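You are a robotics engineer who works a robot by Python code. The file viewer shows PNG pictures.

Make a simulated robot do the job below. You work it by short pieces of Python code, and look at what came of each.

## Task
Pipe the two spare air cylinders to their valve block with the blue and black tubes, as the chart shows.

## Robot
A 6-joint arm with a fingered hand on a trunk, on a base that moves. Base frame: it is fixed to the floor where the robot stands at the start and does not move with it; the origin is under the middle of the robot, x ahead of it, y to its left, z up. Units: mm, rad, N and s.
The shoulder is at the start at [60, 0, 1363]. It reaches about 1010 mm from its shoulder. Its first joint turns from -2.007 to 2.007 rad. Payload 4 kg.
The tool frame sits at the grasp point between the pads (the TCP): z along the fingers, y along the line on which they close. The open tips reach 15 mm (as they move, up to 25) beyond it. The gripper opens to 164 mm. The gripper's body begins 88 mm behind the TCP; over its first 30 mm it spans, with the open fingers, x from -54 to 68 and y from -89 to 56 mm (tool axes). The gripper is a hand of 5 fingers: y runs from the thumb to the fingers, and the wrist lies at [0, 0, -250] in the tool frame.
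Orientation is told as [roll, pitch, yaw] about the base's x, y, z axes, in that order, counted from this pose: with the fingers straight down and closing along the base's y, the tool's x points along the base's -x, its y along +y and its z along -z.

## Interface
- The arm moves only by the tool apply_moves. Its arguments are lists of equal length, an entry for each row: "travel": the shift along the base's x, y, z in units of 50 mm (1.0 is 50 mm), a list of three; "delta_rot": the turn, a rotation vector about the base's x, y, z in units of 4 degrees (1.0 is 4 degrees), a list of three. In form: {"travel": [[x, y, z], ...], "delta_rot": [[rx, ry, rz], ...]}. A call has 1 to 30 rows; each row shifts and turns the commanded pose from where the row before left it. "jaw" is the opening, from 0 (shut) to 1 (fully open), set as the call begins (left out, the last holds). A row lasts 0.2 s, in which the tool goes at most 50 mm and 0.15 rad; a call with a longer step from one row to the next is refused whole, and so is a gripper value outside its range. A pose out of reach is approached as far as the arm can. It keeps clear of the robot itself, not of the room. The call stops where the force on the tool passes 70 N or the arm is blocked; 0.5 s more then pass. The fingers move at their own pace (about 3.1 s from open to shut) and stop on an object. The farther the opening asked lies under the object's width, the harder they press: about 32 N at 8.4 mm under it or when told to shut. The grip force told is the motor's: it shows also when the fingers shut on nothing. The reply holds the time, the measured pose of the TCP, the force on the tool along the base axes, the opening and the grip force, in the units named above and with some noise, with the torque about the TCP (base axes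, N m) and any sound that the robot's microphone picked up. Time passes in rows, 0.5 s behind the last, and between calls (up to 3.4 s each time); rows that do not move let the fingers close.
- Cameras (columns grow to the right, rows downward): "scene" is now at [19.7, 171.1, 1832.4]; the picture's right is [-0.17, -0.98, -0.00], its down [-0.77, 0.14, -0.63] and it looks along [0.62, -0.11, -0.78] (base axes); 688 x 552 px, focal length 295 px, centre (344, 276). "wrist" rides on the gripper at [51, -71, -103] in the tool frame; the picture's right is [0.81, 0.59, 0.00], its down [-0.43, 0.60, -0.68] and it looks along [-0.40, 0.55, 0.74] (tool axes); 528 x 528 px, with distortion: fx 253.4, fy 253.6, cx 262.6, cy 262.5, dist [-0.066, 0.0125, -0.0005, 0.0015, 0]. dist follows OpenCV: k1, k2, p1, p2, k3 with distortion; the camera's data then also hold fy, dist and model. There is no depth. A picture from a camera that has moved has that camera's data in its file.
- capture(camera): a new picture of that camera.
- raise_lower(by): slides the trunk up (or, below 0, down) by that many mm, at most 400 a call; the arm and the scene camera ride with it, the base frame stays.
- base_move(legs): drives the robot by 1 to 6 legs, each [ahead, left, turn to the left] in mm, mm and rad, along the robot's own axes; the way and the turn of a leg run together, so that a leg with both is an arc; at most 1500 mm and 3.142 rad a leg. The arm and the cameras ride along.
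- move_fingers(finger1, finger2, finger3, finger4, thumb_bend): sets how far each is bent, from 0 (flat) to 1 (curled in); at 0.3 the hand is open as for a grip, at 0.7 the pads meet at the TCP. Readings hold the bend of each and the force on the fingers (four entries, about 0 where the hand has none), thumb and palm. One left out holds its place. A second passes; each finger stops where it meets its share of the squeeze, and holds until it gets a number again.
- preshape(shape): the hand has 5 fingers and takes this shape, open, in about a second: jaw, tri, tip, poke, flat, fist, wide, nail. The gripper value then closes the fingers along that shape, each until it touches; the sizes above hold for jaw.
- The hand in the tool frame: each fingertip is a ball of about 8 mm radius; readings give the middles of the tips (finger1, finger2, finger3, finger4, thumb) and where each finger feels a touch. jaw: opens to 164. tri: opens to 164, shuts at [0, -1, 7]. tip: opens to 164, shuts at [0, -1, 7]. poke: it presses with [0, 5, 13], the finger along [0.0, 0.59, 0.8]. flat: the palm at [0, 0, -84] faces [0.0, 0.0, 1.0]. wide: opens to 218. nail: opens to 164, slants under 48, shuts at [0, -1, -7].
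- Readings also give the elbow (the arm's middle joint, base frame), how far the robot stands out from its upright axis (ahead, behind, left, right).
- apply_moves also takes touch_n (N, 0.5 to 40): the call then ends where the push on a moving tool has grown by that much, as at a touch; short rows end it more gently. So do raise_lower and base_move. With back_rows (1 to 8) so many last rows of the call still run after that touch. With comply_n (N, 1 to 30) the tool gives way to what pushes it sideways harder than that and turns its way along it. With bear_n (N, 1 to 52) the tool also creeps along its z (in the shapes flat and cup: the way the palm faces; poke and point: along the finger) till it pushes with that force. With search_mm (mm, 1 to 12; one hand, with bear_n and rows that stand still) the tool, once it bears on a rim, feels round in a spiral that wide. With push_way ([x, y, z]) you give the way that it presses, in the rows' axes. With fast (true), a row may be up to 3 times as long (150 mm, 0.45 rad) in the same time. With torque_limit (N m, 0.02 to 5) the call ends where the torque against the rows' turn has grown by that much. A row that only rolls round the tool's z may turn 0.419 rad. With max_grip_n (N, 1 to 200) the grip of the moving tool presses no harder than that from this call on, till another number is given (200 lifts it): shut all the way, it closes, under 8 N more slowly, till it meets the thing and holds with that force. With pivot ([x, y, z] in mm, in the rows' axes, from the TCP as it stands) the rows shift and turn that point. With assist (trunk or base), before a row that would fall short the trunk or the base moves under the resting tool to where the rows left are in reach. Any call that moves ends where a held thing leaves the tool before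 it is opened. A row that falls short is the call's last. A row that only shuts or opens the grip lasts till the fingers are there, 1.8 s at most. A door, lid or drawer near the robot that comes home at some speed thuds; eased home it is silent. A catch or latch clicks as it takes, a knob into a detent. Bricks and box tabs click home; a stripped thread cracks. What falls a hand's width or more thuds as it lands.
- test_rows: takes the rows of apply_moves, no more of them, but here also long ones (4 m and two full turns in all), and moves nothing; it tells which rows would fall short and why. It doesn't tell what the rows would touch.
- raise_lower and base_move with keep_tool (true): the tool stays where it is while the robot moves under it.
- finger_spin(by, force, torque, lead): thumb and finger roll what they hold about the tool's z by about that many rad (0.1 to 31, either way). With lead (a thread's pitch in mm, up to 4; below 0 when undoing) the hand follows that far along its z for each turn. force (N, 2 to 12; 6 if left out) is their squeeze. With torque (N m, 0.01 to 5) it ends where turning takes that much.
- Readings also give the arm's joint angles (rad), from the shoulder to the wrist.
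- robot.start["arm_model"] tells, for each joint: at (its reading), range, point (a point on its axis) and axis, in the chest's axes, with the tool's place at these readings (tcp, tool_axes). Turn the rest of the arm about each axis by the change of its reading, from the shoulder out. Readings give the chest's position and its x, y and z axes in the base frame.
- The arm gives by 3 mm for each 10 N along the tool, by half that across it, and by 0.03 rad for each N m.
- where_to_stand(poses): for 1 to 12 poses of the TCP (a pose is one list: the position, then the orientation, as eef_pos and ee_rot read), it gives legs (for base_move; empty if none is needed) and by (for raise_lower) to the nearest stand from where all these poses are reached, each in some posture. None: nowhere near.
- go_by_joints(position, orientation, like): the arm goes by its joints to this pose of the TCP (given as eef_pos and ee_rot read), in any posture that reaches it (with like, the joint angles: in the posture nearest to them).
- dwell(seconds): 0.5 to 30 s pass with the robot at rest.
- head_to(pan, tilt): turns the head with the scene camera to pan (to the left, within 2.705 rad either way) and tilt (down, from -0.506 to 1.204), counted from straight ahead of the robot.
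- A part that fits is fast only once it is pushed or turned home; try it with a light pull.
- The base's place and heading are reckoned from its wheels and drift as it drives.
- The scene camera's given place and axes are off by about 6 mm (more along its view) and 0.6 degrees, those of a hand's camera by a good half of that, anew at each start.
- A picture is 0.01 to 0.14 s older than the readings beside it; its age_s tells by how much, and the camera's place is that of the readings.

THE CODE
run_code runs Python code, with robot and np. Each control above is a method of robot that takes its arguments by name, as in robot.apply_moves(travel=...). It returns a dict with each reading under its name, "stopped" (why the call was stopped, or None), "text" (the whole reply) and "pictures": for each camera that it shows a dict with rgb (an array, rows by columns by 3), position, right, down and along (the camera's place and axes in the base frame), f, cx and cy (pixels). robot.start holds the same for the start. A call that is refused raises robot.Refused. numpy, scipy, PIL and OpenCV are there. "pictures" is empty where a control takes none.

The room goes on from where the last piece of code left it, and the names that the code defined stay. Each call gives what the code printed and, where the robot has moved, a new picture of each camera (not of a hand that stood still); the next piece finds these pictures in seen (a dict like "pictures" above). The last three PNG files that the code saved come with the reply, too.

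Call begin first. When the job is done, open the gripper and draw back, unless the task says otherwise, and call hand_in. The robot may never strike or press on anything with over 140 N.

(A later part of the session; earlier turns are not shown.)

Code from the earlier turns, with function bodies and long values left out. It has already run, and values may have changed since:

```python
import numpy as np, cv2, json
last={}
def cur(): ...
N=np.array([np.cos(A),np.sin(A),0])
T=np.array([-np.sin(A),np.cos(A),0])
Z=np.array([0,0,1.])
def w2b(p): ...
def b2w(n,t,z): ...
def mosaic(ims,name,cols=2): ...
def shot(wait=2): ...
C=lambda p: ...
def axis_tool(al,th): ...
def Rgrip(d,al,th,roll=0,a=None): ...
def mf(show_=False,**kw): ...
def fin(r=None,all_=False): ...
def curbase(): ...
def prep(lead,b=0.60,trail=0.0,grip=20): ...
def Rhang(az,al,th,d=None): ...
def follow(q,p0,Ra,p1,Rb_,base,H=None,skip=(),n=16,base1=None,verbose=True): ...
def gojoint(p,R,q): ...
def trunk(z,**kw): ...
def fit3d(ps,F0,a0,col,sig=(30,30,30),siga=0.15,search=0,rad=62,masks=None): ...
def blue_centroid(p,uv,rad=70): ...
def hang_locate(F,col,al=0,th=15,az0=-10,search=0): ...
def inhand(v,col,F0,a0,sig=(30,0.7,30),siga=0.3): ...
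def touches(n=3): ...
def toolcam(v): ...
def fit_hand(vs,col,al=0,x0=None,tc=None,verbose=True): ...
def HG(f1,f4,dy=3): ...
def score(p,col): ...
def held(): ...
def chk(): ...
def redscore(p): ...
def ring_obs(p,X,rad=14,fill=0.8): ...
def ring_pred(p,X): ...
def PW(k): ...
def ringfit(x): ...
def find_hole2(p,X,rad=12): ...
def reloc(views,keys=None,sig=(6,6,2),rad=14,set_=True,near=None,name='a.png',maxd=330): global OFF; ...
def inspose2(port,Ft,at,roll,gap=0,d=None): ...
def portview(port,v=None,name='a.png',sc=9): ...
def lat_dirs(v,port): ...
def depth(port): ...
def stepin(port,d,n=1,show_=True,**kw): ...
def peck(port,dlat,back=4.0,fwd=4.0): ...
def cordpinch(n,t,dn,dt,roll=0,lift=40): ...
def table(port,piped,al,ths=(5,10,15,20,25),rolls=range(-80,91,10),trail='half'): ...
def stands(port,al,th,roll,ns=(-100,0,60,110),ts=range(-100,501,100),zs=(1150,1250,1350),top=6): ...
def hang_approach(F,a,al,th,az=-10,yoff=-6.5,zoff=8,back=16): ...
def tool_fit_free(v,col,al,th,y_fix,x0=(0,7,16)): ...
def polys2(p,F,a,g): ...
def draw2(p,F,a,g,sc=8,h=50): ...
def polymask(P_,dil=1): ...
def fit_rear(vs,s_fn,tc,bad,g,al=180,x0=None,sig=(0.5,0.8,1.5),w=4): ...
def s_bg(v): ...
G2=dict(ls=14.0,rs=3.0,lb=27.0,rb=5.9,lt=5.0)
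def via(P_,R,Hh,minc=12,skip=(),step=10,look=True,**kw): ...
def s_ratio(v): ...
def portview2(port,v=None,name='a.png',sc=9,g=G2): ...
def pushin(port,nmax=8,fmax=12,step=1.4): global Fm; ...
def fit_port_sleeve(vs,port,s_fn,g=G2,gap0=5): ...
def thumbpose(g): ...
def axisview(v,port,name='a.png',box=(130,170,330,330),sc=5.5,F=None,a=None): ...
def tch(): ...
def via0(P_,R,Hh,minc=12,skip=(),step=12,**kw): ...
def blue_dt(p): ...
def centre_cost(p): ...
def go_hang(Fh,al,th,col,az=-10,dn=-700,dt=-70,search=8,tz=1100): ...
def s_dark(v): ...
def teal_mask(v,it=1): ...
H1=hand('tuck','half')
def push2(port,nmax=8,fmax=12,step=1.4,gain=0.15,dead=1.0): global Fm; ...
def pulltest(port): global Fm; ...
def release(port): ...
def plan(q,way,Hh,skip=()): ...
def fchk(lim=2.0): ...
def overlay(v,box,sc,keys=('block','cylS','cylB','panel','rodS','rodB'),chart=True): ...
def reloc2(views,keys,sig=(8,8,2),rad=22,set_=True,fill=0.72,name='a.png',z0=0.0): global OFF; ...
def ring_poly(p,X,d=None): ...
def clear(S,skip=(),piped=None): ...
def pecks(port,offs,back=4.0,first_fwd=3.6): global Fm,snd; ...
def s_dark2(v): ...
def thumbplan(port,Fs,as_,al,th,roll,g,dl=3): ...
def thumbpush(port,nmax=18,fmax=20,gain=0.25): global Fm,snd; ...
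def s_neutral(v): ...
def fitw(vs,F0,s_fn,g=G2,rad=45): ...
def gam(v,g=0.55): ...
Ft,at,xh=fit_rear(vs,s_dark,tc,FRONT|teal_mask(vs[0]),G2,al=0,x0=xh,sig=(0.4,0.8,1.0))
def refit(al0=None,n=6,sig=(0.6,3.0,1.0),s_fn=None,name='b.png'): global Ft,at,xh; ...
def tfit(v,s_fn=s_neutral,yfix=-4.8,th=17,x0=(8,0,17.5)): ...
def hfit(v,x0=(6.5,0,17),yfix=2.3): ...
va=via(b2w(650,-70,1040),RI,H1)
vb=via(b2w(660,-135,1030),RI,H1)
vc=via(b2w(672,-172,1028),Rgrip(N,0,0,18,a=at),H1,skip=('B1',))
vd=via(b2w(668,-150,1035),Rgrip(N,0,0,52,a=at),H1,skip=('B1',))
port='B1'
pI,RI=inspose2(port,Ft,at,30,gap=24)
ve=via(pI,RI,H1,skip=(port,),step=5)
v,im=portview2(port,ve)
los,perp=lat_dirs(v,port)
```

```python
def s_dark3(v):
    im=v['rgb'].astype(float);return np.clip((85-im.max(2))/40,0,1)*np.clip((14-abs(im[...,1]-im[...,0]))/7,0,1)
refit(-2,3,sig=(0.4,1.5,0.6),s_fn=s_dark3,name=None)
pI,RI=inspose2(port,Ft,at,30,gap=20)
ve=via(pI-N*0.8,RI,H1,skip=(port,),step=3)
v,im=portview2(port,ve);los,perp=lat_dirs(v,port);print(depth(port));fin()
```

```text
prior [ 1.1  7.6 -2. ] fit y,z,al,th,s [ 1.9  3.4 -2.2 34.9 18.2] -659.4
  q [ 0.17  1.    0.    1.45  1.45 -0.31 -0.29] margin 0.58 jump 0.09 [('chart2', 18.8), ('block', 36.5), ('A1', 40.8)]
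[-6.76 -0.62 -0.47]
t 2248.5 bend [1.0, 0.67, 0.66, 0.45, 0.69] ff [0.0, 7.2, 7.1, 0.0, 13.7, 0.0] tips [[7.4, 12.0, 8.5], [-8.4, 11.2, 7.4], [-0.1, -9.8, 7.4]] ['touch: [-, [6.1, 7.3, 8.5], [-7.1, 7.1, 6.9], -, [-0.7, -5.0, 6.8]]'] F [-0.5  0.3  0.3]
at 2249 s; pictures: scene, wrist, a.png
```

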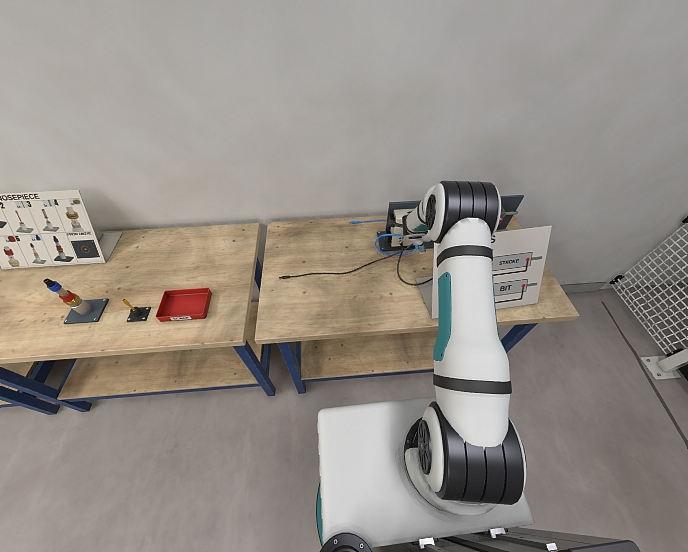

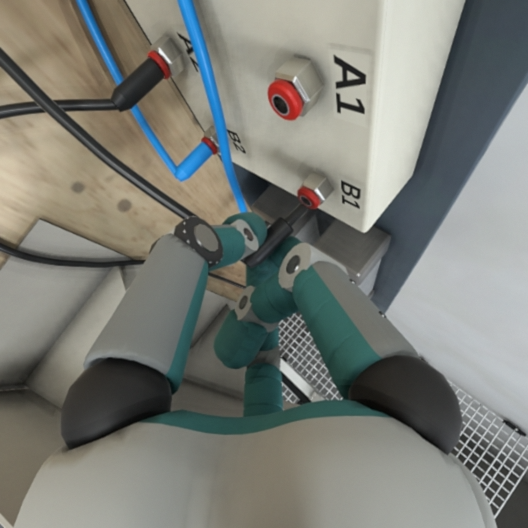

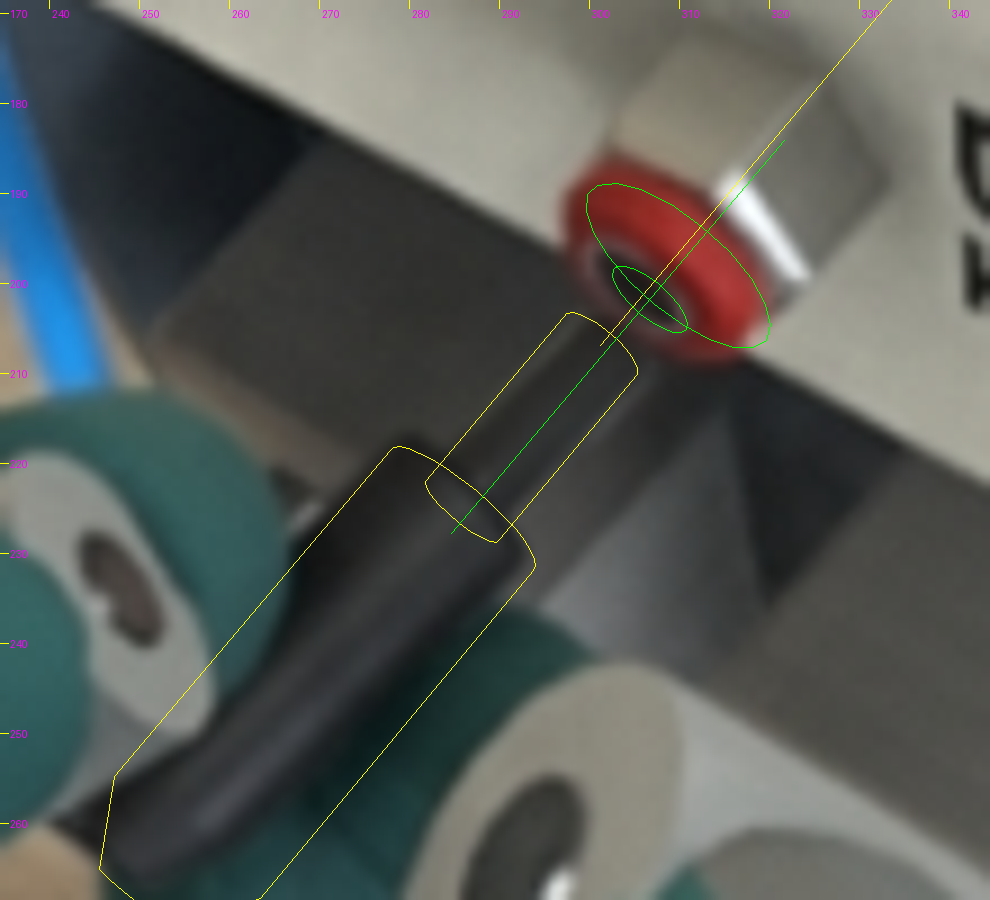

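```python
p,R=cur()
via(p-N*3+T*34+Z*2,R,H1,skip=(port,),step=6,look=False)
xh=np.array([1.4,7.8,-2,22,17.5])
vs=refit(-2,4,sig=(0.4,1.0,0.6),s_fn=s_dark3,name='a.png');fin()
```

```text
q [ 0.12  0.98  0.    1.48  1.47 -0.35 -0.27] margin 1.07 jump 0.0 [('chart2', 18.8), ('A1', 31.5), ('block', 36.4)]
prior [ 1.   7.5 -2. ] fit y,z,al,th,s [ 1.9  5.  -1.6 35.1 18.6] -603.7
t 2253.0 bend [1.0, 0.67, 0.66, 0.45, 0.69] ff [0.0, 7.2, 7.2, 0.1, 13.7, 0.0] tips [[7.4, 12.0, 8.5], [-8.4, 11.2, 7.4], [-0.1, -9.8, 7.4]] ['touch: [-, [6.9, 8.0, 8.6], [-7.1, 6.3, 7.1], -, [0.4, -4.7, 6.2]]'] F [ 0.1  0.5 -0.2]
at 2253 s; pictures: scene, wrist, a.png
```

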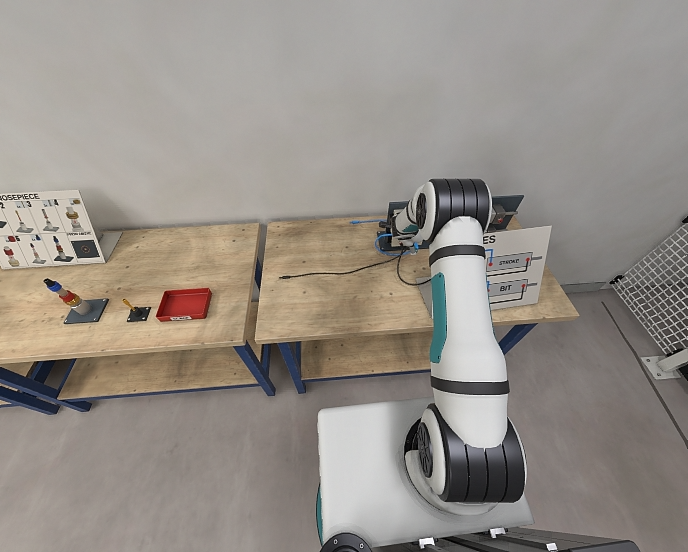

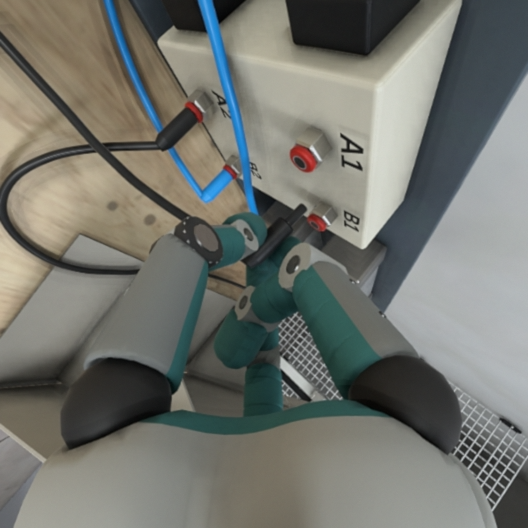

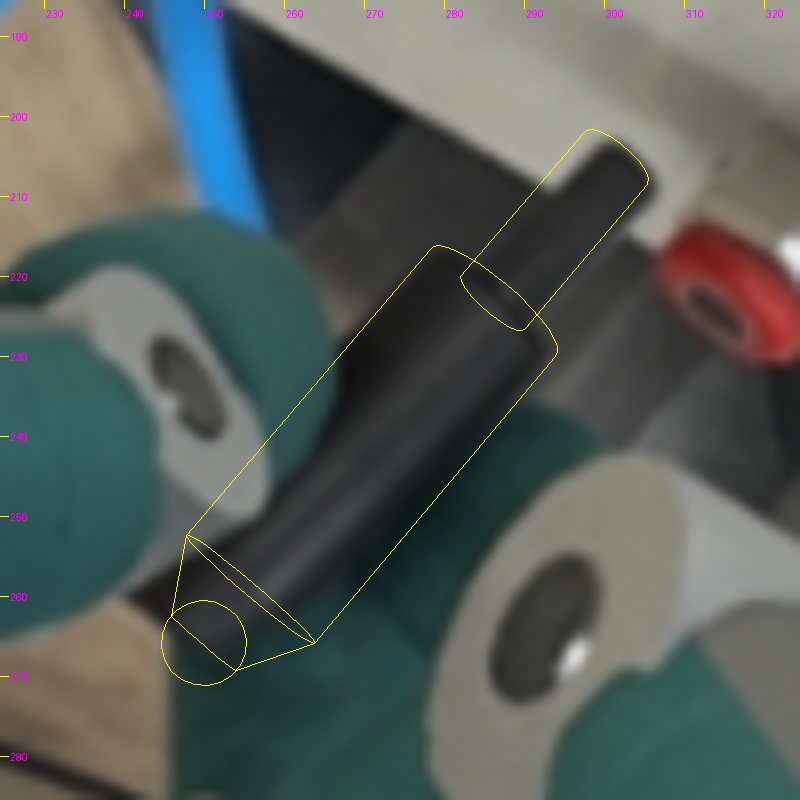

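```python
at=axis_tool(-2,22);Ft=np.array([0,1.4,7.8])+at*17.5
p,R=cur();R_=Rgrip(N,0,0,22,a=axis_tool(-2,30))
via(p+T*38-N*2+Z*8,R,H1,skip=(port,),step=8,look=False)
xh=np.array([1.4,7.8,-2,22,17.5])
vs=refit(-2,4,sig=(0.4,1.0,0.6),s_fn=s_dark3,name='a.png');fin()
```

```text
q [ 0.06  0.95  0.    1.51  1.53 -0.39 -0.28] margin 1.03 jump 0.0 [('A1', 26.8), ('chart2', 34.0), ('block', 39.4)]
prior [ 1.1  7.6 -2. ] fit y,z,al,th,s [ 2.2  5.  -1.5 34.8 18.6] -535.8
t 2257.3 bend [1.0, 0.67, 0.66, 0.45, 0.69] ff [0.1, 7.1, 7.2, 0.0, 13.7, 0.1] tips [[7.4, 12.0, 8.5], [-8.4, 11.2, 7.4], [-0.1, -9.8, 7.4]] ['touch: [-, [6.3, 7.2, 8.7], [-6.9, 6.6, 7.5], -, [-0.1, -4.7, 6.8]]'] F [-0.2 -0.3  0.1]
at 2257 s; pictures: scene, wrist, a.png
```

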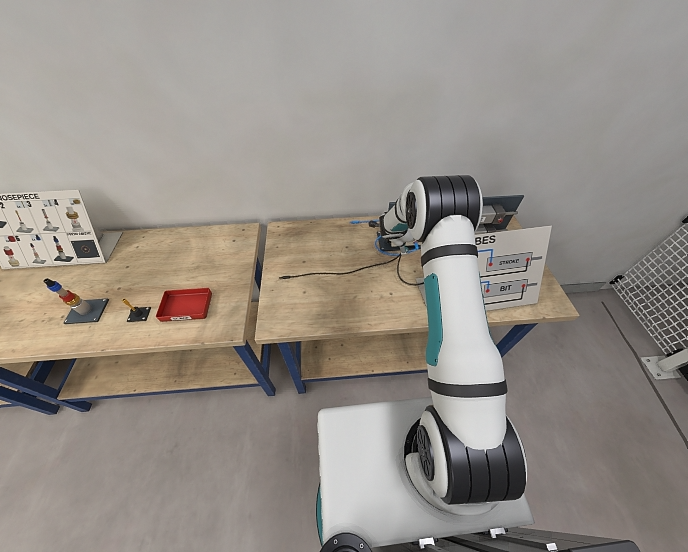

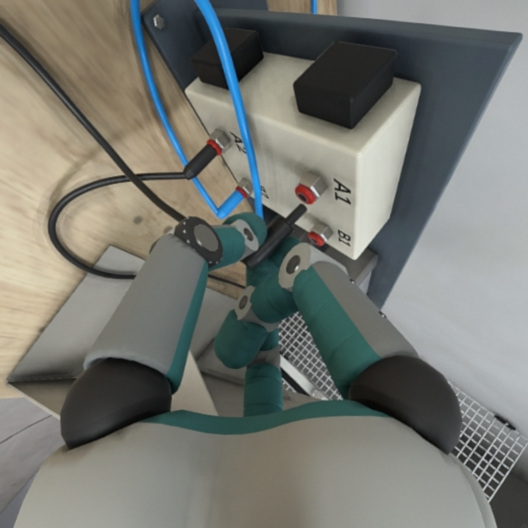

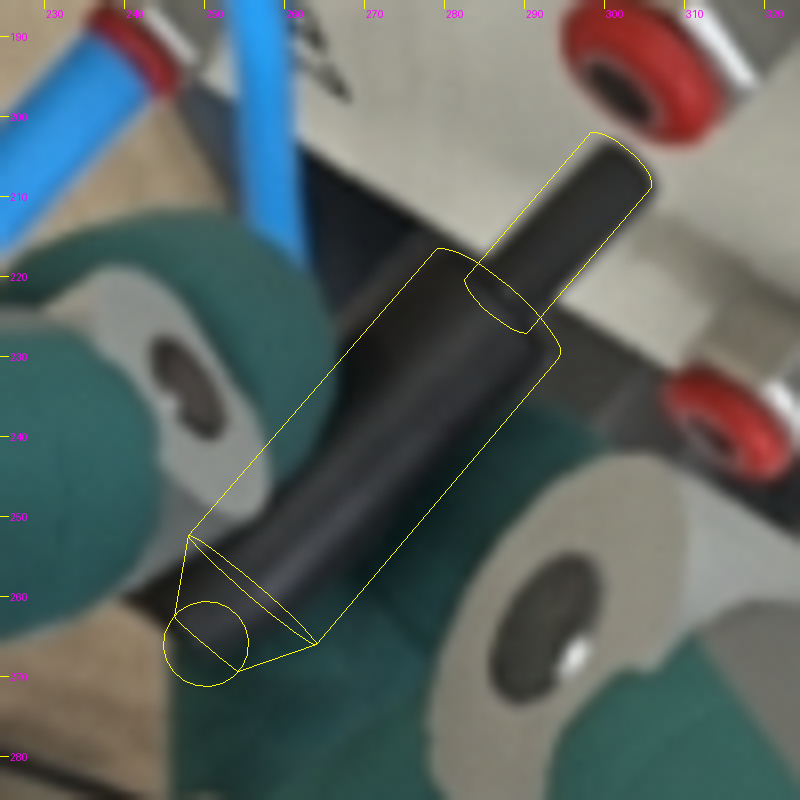

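```python
vm=dict(vs[0]);vm['rgb']=np.mean([x['rgb'] for x in vs],0);vm=gam(vm,0.5)
def cand(y,z,al,th,s): a_=axis_tool(al,th);return np.array([0,y,z])+a_*s,a_
ims=[draw2(toolcam(vm),*cand(*c),G2,6,45) for c in ((1.4,7.3,-1.7,19.3,17.6),(1.3,7.8,-2,23,17.4),(1.3,7.4,-2,26,17.6),(1.3,7.6,-4,22,17.4))]
mosaic(ims,'a.png',2)
```

```text
at 2257 s; pictures: a.png
```

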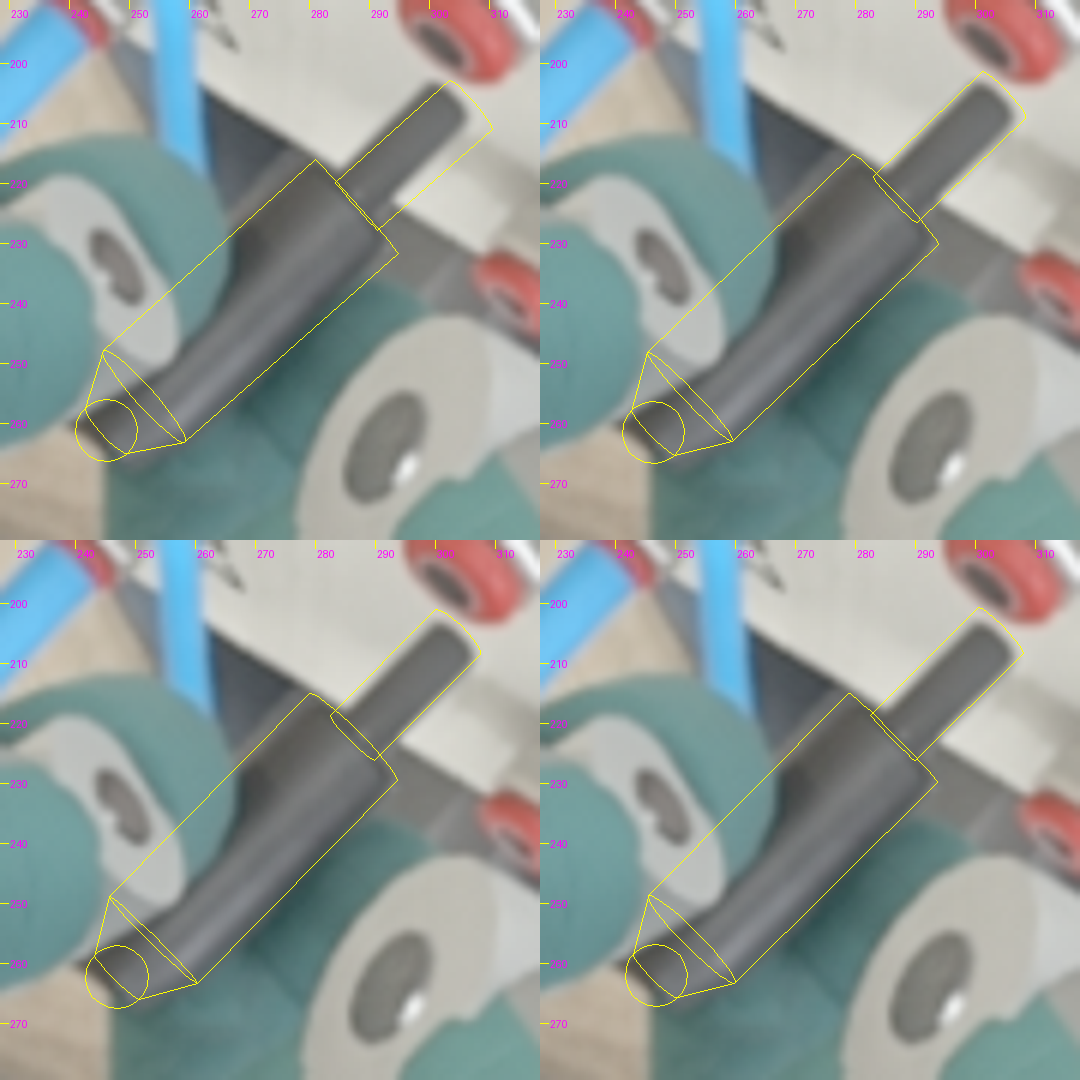

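```python
tc=touches(14);print(tc.round(2), np.degrees(np.arctan2(tc[0,1]-tc[1,1],tc[0,0]-tc[1,0])))
vs=[C(shot(1)) for i in range(2)]
vm=dict(vs[0]);vm['rgb']=np.mean([x['rgb'] for x in vs],0);vm=gam(vm,0.5)
ims=[draw2(toolcam(vm),*cand(*c),G2,6,45) for c in ((1.2,7.2,-2,26,17.2),(1.2,7.2,0,29,17.4),(1.2,7.2,2,32,17.6),(1.2,7.2,4,35,17.8))]
mosaic(ims,'a.png',2);fin()
```

```text
[[ 5.88  7.01  9.06]
 [-6.96  7.05  7.08]
 [ 0.03 -5.04  7.03]] -0.19119766463477364
t 2265.0 bend [1.0, 0.67, 0.66, 0.45, 0.69] ff [0.1, 7.1, 7.2, 0.1, 13.7, 0.1] tips [[7.4, 12.0, 8.5], [-8.4, 11.2, 7.4], [-0.1, -9.8, 7.4]] ['touch: [-, [5.9, 6.5, 8.3], [-6.9, 6.4, 7.6], -, [0.2, -4.7, 7.1]]'] F [ 0.1 -0.1  0.3]
at 2265 s; pictures: scene, wrist, a.png
```

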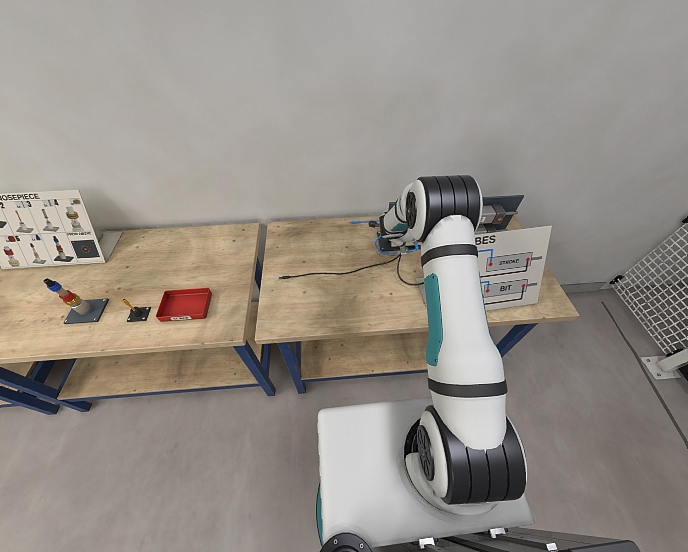

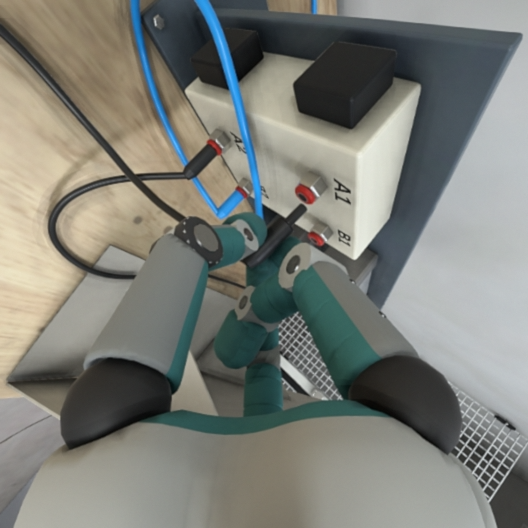

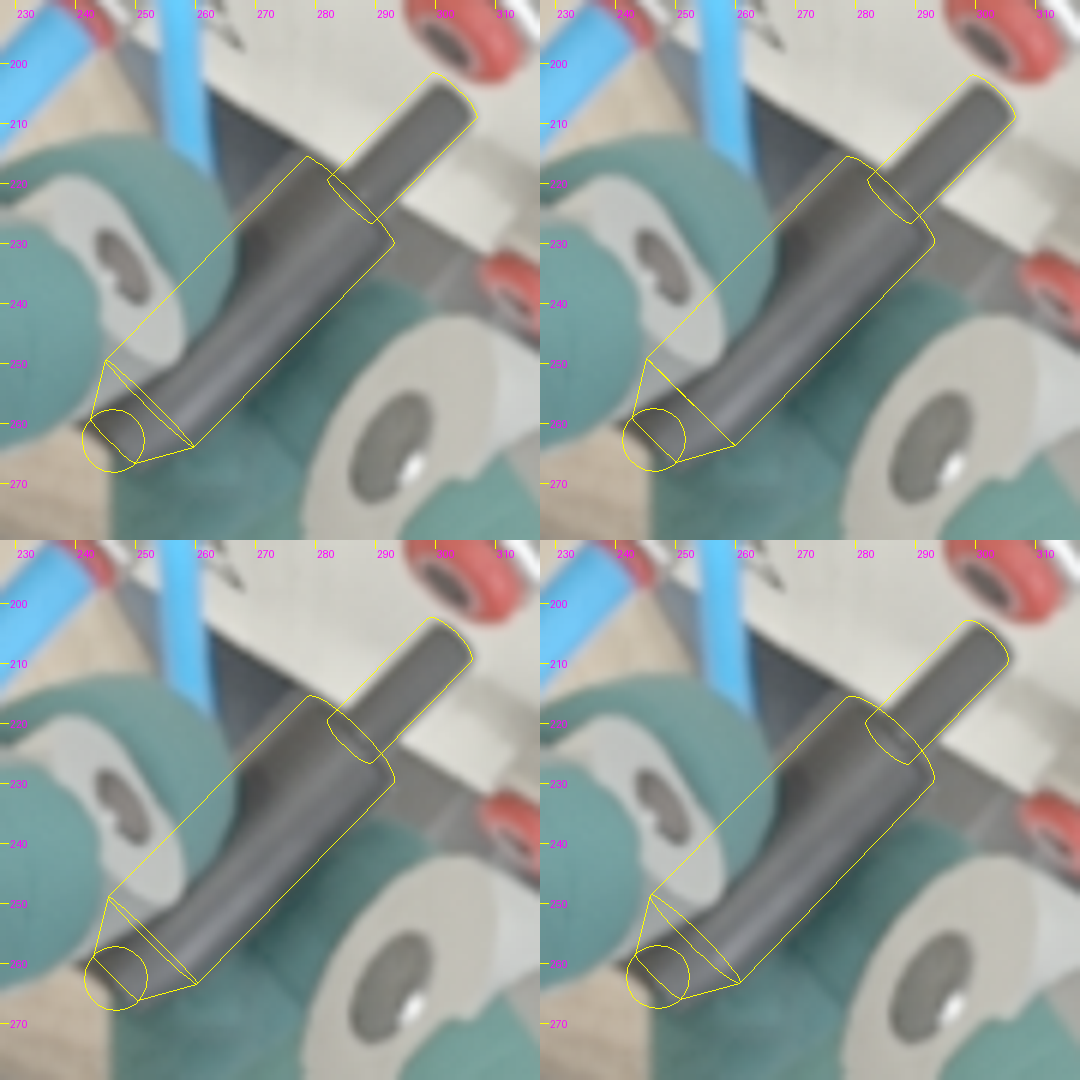

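```python
Ft,at=cand(1.3,7.1,0,28.5,17.4);xh=np.array([1.3,7.1,0,28.5,17.4])
pI,RI=inspose2(port,Ft,at,30,gap=24)
via(pI+T*10,RI,H1,skip=(port,),step=8,look=False)
pI,RI=inspose2(port,Ft,at,30,gap=20.5)
ve=via(pI,RI,H1,skip=(port,),step=3)
v,im=portview2(port,gam(ve,0.6));los,perp=lat_dirs(v,port);print(depth(port),w2b(los),w2b(perp));fin()
```

```text
q [ 0.14  1.01  0.    1.39  1.9  -0.4  -0.75] margin 0.96 jump 0.03 [('A1', 26.4), ('chart2', 32.4), ('block', 40.2)]
  q [ 0.15  1.02  0.    1.36  1.93 -0.4  -0.79] margin 0.94 jump 0.0 [('chart2', 32.2), ('block', 36.7), ('A1', 40.2)]
[-5.78 -1.91  0.44] [ 0.   -0.87 -0.49] [-0.    0.49 -0.87]
t 2271.1 bend [1.0, 0.67, 0.66, 0.45, 0.69] ff [0.0, 7.1, 7.1, 0.0, 13.8, 0.0] tips [[7.4, 12.0, 8.5], [-8.4, 11.2, 7.4], [-0.1, -9.8, 7.4]] ['touch: [-, [5.0, 7.1, 9.6], [-6.2, 7.7, 6.9], -, [0.0, -4.6, 6.6]]'] F [0.  0.2 0.1]
at 2271 s; pictures: scene, wrist, a.png
```

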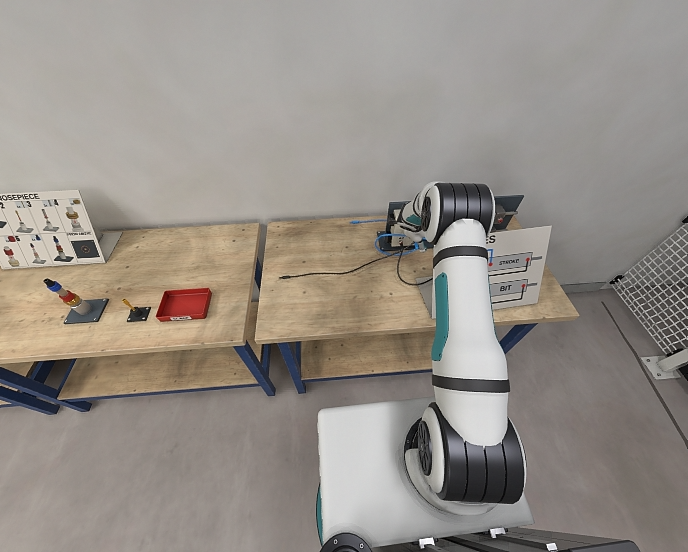

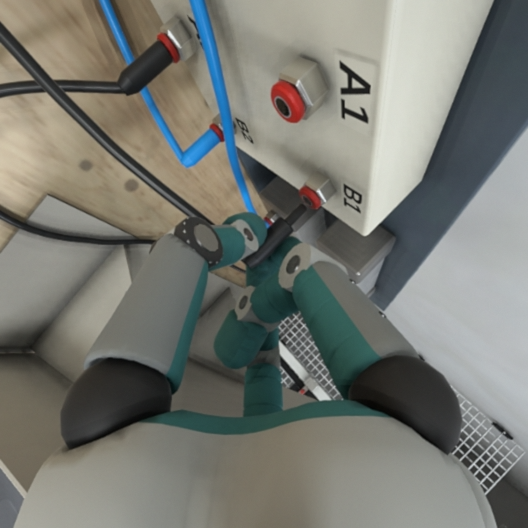

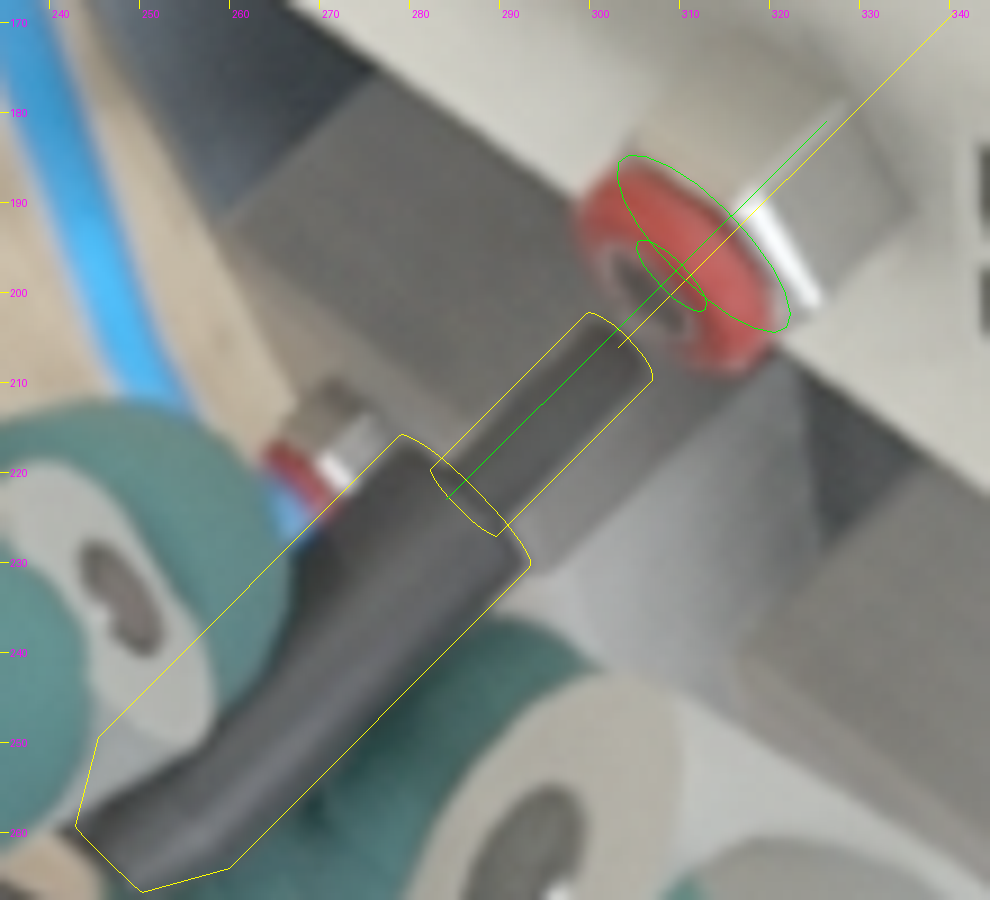

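```python
Fm,snd,r=stepin(port,perp*0.8+los*0.5+N*1.5)
for i in range(6):
    Fm,snd,r=stepin(port,N*1.4)
    if abs(Fm[0])>2.5: break
v,im=portview2(port,gam(C(shot(1)),0.6))
```

```text
tip [-4.2 -2.8 -0.8] F [ 0.1 -0.  -0.3] lat(los,perp) [0.2 0.3] ff [7.1, 7.0, 13.7]  
tip [-3.4 -1.8 -2.1] F [ 0.1 -0.1 -0.3] lat(los,perp) [0.2 0.3] ff [7.0, 7.1, 13.8]  
tip [-2.4 -1.3 -2.1] F [ 0.   0.1 -0.2] lat(los,perp) [-0.   0.2] ff [7.0, 7.0, 13.6]  
tip [ 0.2 -2.7 -2.8] F [-1.   0.4 -0.4] lat(los,perp) [-0.1  0.5] ff [6.9, 7.2, 14.2]  
tip [ 1.  -1.8 -1.5] F [-0.8  0.8 -0.1] lat(los,perp) [-0.6  0.5] ff [7.3, 7.2, 14.0]  
tip [ 3.1 -0.9 -1.2] F [-2.8  0.5 -0.2] lat(los,perp) [-0.3  0.4] ff [7.3, 7.4, 14.5]
at 2278 s; pictures: scene, wrist, a.png
```

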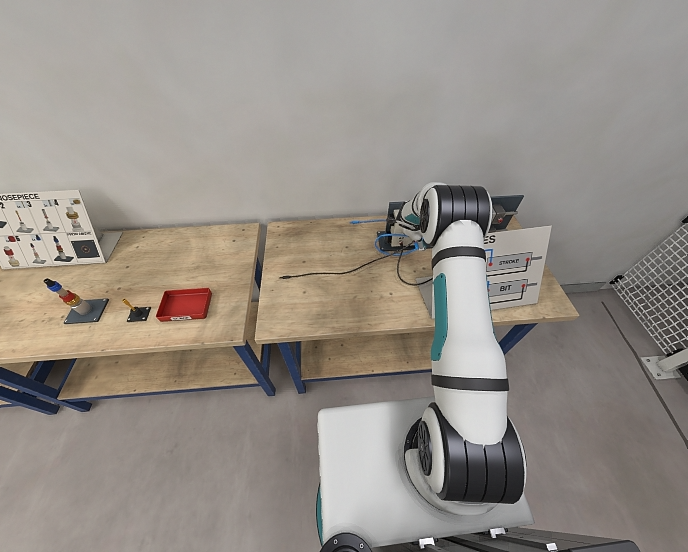

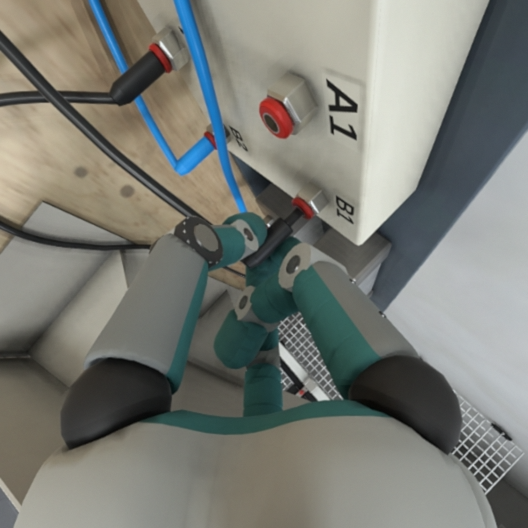

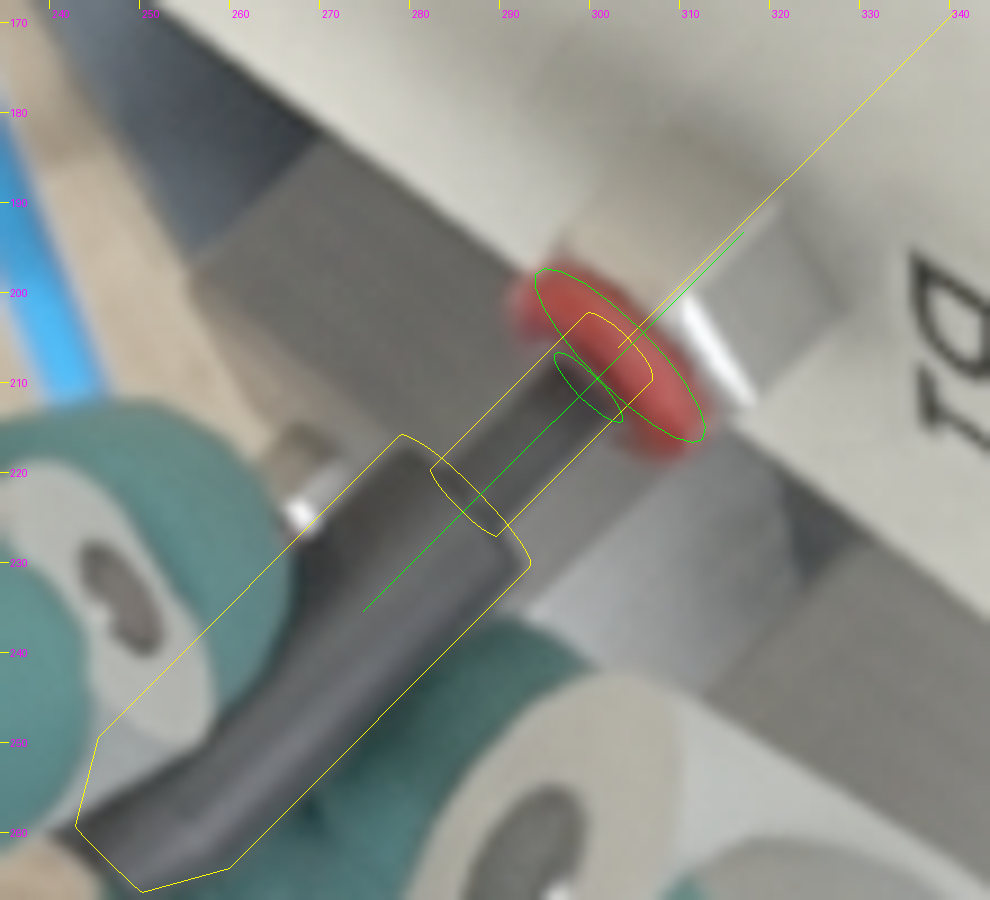

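```python
snd=push2(port,nmax=8,fmax=8.5,step=1.4,gain=0.15,dead=0.8)
v,im=portview2(port,gam(C(shot(1)),0.6));fin()
```

```text
tip [ 2.4 -2.3 -0.8] F [-3.9  0.2 -0. ] lat(los,perp) [-0.1  0.1] ff [7.5, 7.5, 14.7]  
tip [ 2.8 -2.8 -1. ] F [-4.7  1.  -0.7] lat(los,perp) [-0.5  1.1] ff [7.6, 7.5, 15.0]  
tip [ 4.5 -1.9 -2.6] F [-6.8  0.9 -0.4] lat(los,perp) [-0.6  0.8] ff [7.9, 7.5, 15.4]  
tip [ 6.4 -0.9 -0.7] F [-6.2  1.6  0.1] lat(los,perp) [-1.4  0.7] ff [8.0, 7.2, 15.6]  
tip [ 6.7 -1.  -0.8] F [-8.3  2.3  0.3] lat(los,perp) [-2.1  0.9] ff [7.9, 7.2, 16.1]  
tip [ 7.1 -1.9 -1.3] F [-10.3   1.7   0.8] lat(los,perp) [-1.9  0.2] ff [8.3, 7.6, 16.0]  
t 2284.9 bend [1.0, 0.67, 0.66, 0.45, 0.69] ff [0.0, 8.3, 7.7, 0.1, 16.0, 0.1] tips [[4.7, 11.9, 6.7], [-9.5, 10.7, 7.9], [-0.1, -9.8, 7.4]] ['touch: [-, [5.2, 6.6, 9.0], [-8.1, 6.4, 7.1], -, [0.4, -4.7, 6.8]]'] F [-10.5   1.9   0.8]
at 2285 s; pictures: scene, wrist, a.png
```

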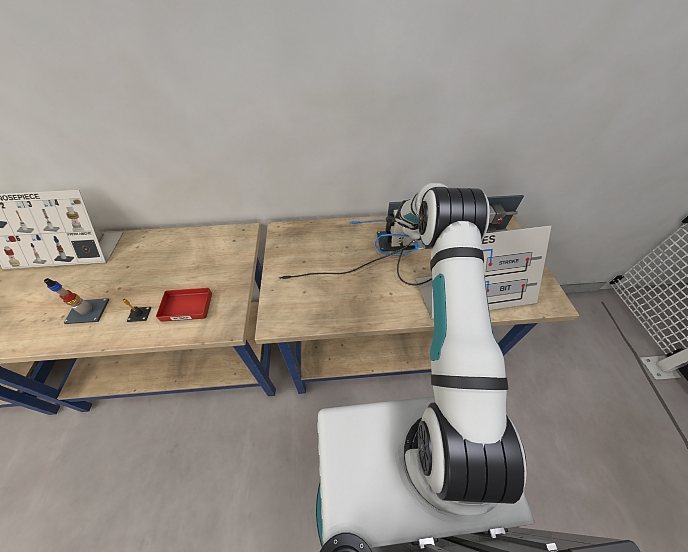

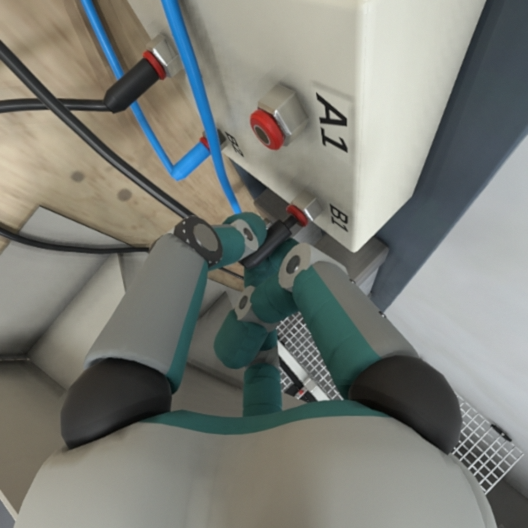

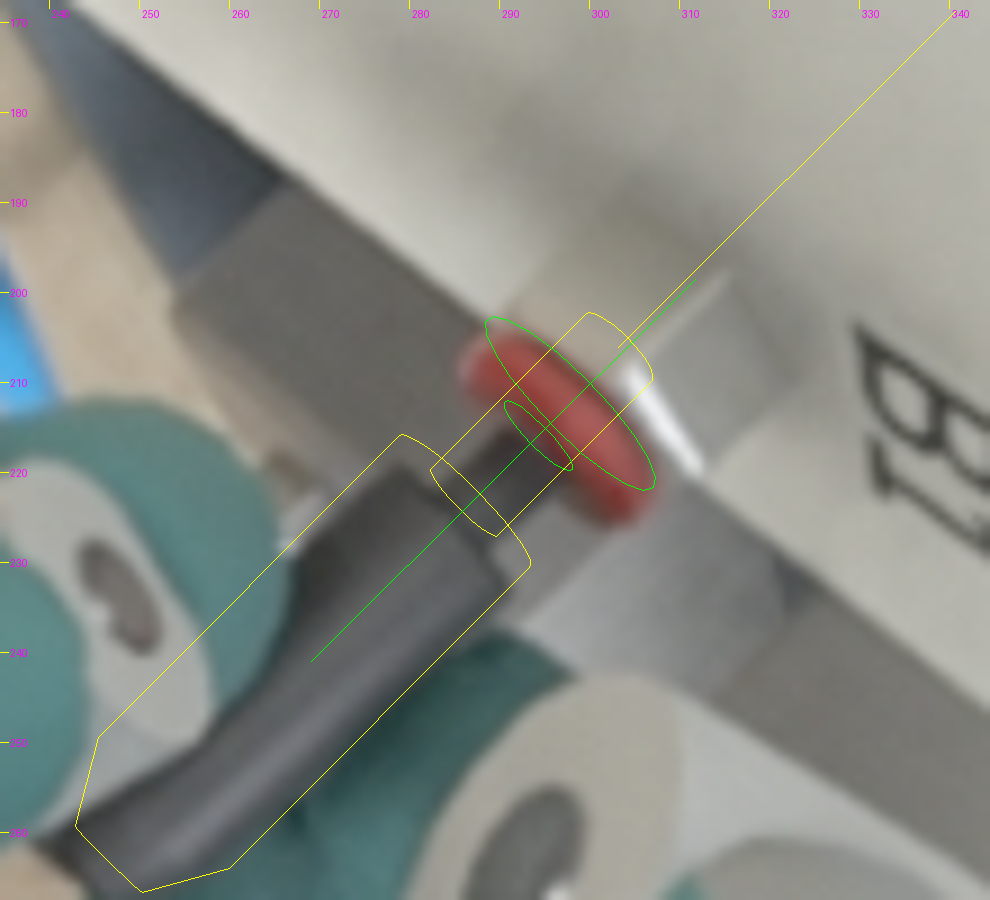

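```python
mf(thumb_bend=0.712);fin()
Fm=w2b(last.get('mean force',last['contact_force']))
snd=push2(port,nmax=6,fmax=14.5,step=1.2,gain=0.2,dead=0.8)
v,im=portview2(port,gam(C(shot(1)),0.6));fin()
```

```text
t 2285.8 bend [1.0, 0.66, 0.66, 0.45, 0.7] ff [0.1, 13.1, 6.8, 0.1, 17.7, 0.0] tips [[6.6, 12.7, 9.2], [-8.0, 12.5, 8.5], [-0.3, -9.2, 8.0]] ['touch: [-, [4.9, 7.6, 11.0], [-5.7, 7.8, 7.9], -, [0.2, -4.5, 8.1]]'] F [-11.    1.8   1.2] 
tip [ 7.5 -0.2 -2. ] F [-13.3   3.1   0.4] lat(los,perp) [-2.9  1.2] ff [12.4, 6.8, 18.1]  
tip [ 7.6  0.1 -2.2] F [-13.8   1.6   1.3] lat(los,perp) [-2.  -0.3] ff [13.5, 7.1, 17.8]  
tip [ 8.   0.3 -2. ] F [-15.3   1.7   1.7] lat(los,perp) [-2.3 -0.6] ff [13.6, 7.2, 18.0]  
t 2289.4 bend [1.0, 0.66, 0.66, 0.45, 0.7] ff [0.0, 13.6, 7.2, 0.1, 18.0, 0.0] tips [[5.8, 13.8, 9.1], [-8.0, 12.5, 8.5], [-0.3, -9.2, 8.0]] ['touch: [-, [5.4, 8.4, 10.1], [-5.8, 9.5, 8.0], -, [0.6, -3.8, 7.8]]'] F [-15.6   2.1   1.3]
at 2289 s; pictures: scene, wrist, a.png
```

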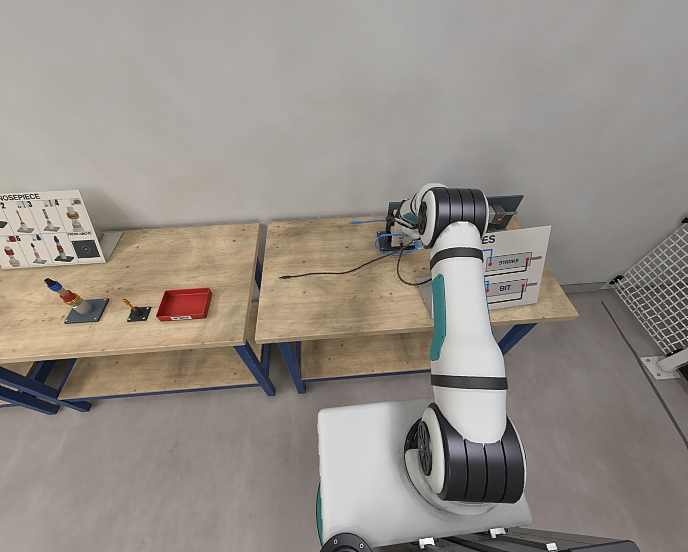

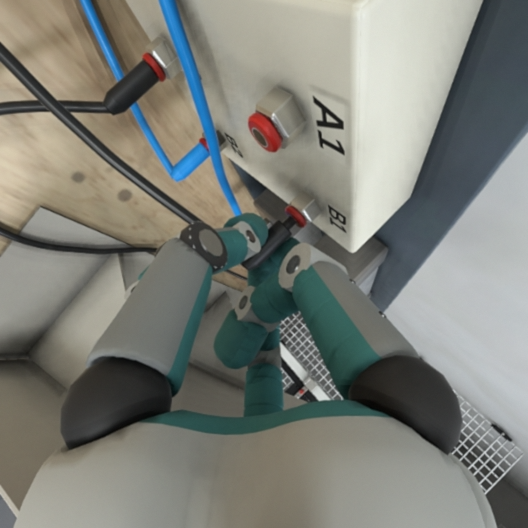

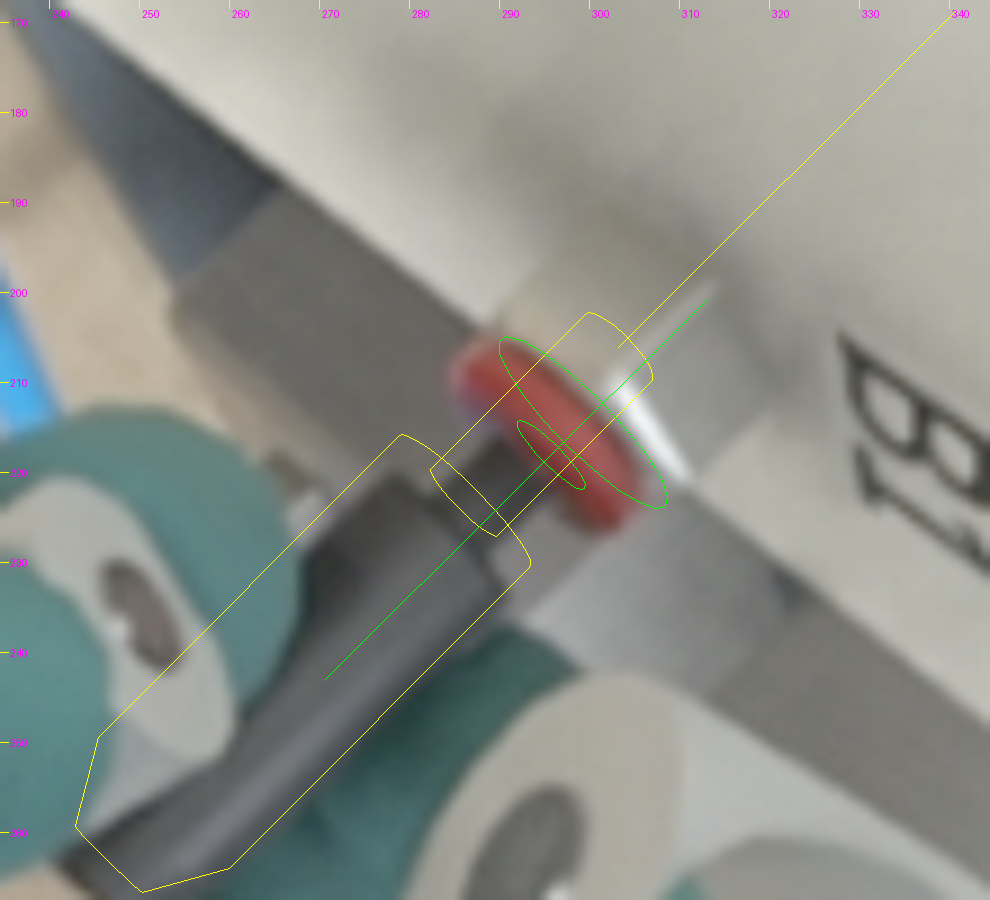

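```python
Fm,snd,r=stepin(port,-los*0.9-perp*0.2)
if not snd:
    Fm,snd,r=stepin(port,-los*0.5+N*0.3)
if not snd: snd=push2(port,nmax=3,fmax=17,step=1.0,gain=0.25,dead=0.5)
v,im=portview2(port,gam(C(shot(1)),0.6));fin()
```

```text
tip [ 8.9 -0.  -1.6] F [-14.5   1.3   0.9] lat(los,perp) [-1.6 -0.2] ff [13.9, 7.2, 17.2]  
tip [ 8.9 -0.  -1.6] F [-13.7   1.1   0.8] lat(los,perp) [-1.3 -0.1] ff [13.8, 7.1, 17.2]  
tip [ 9.6  0.8 -1.2] F [-14.6   0.6   1.2] lat(los,perp) [-1.1 -0.8] ff [14.1, 7.4, 17.0]  
tip [ 9.8  0.8 -1.3] F [-15.4   1.3   0.8] lat(los,perp) [-1.5 -0. ] ff [13.7, 7.3, 17.6]  
tip [10.9  1.1 -2.3] F [-17.    0.8   0.7] lat(los,perp) [-1.1 -0.2] ff [13.9, 7.6, 17.3]  
t 2295.2 bend [1.0, 0.66, 0.66, 0.45, 0.7] ff [0.0, 14.0, 7.5, 0.0, 17.3, 0.0] tips [[4.5, 12.9, 8.5], [-8.0, 12.5, 8.5], [-0.3, -9.2, 8.0]] ['touch: [-, [4.3, 8.3, 9.9], [-5.1, 9.2, 7.4], -, [0.1, -3.4, 7.7]]'] F [-17.    0.7   0.8]
at 2295 s; pictures: scene, wrist, a.png
```

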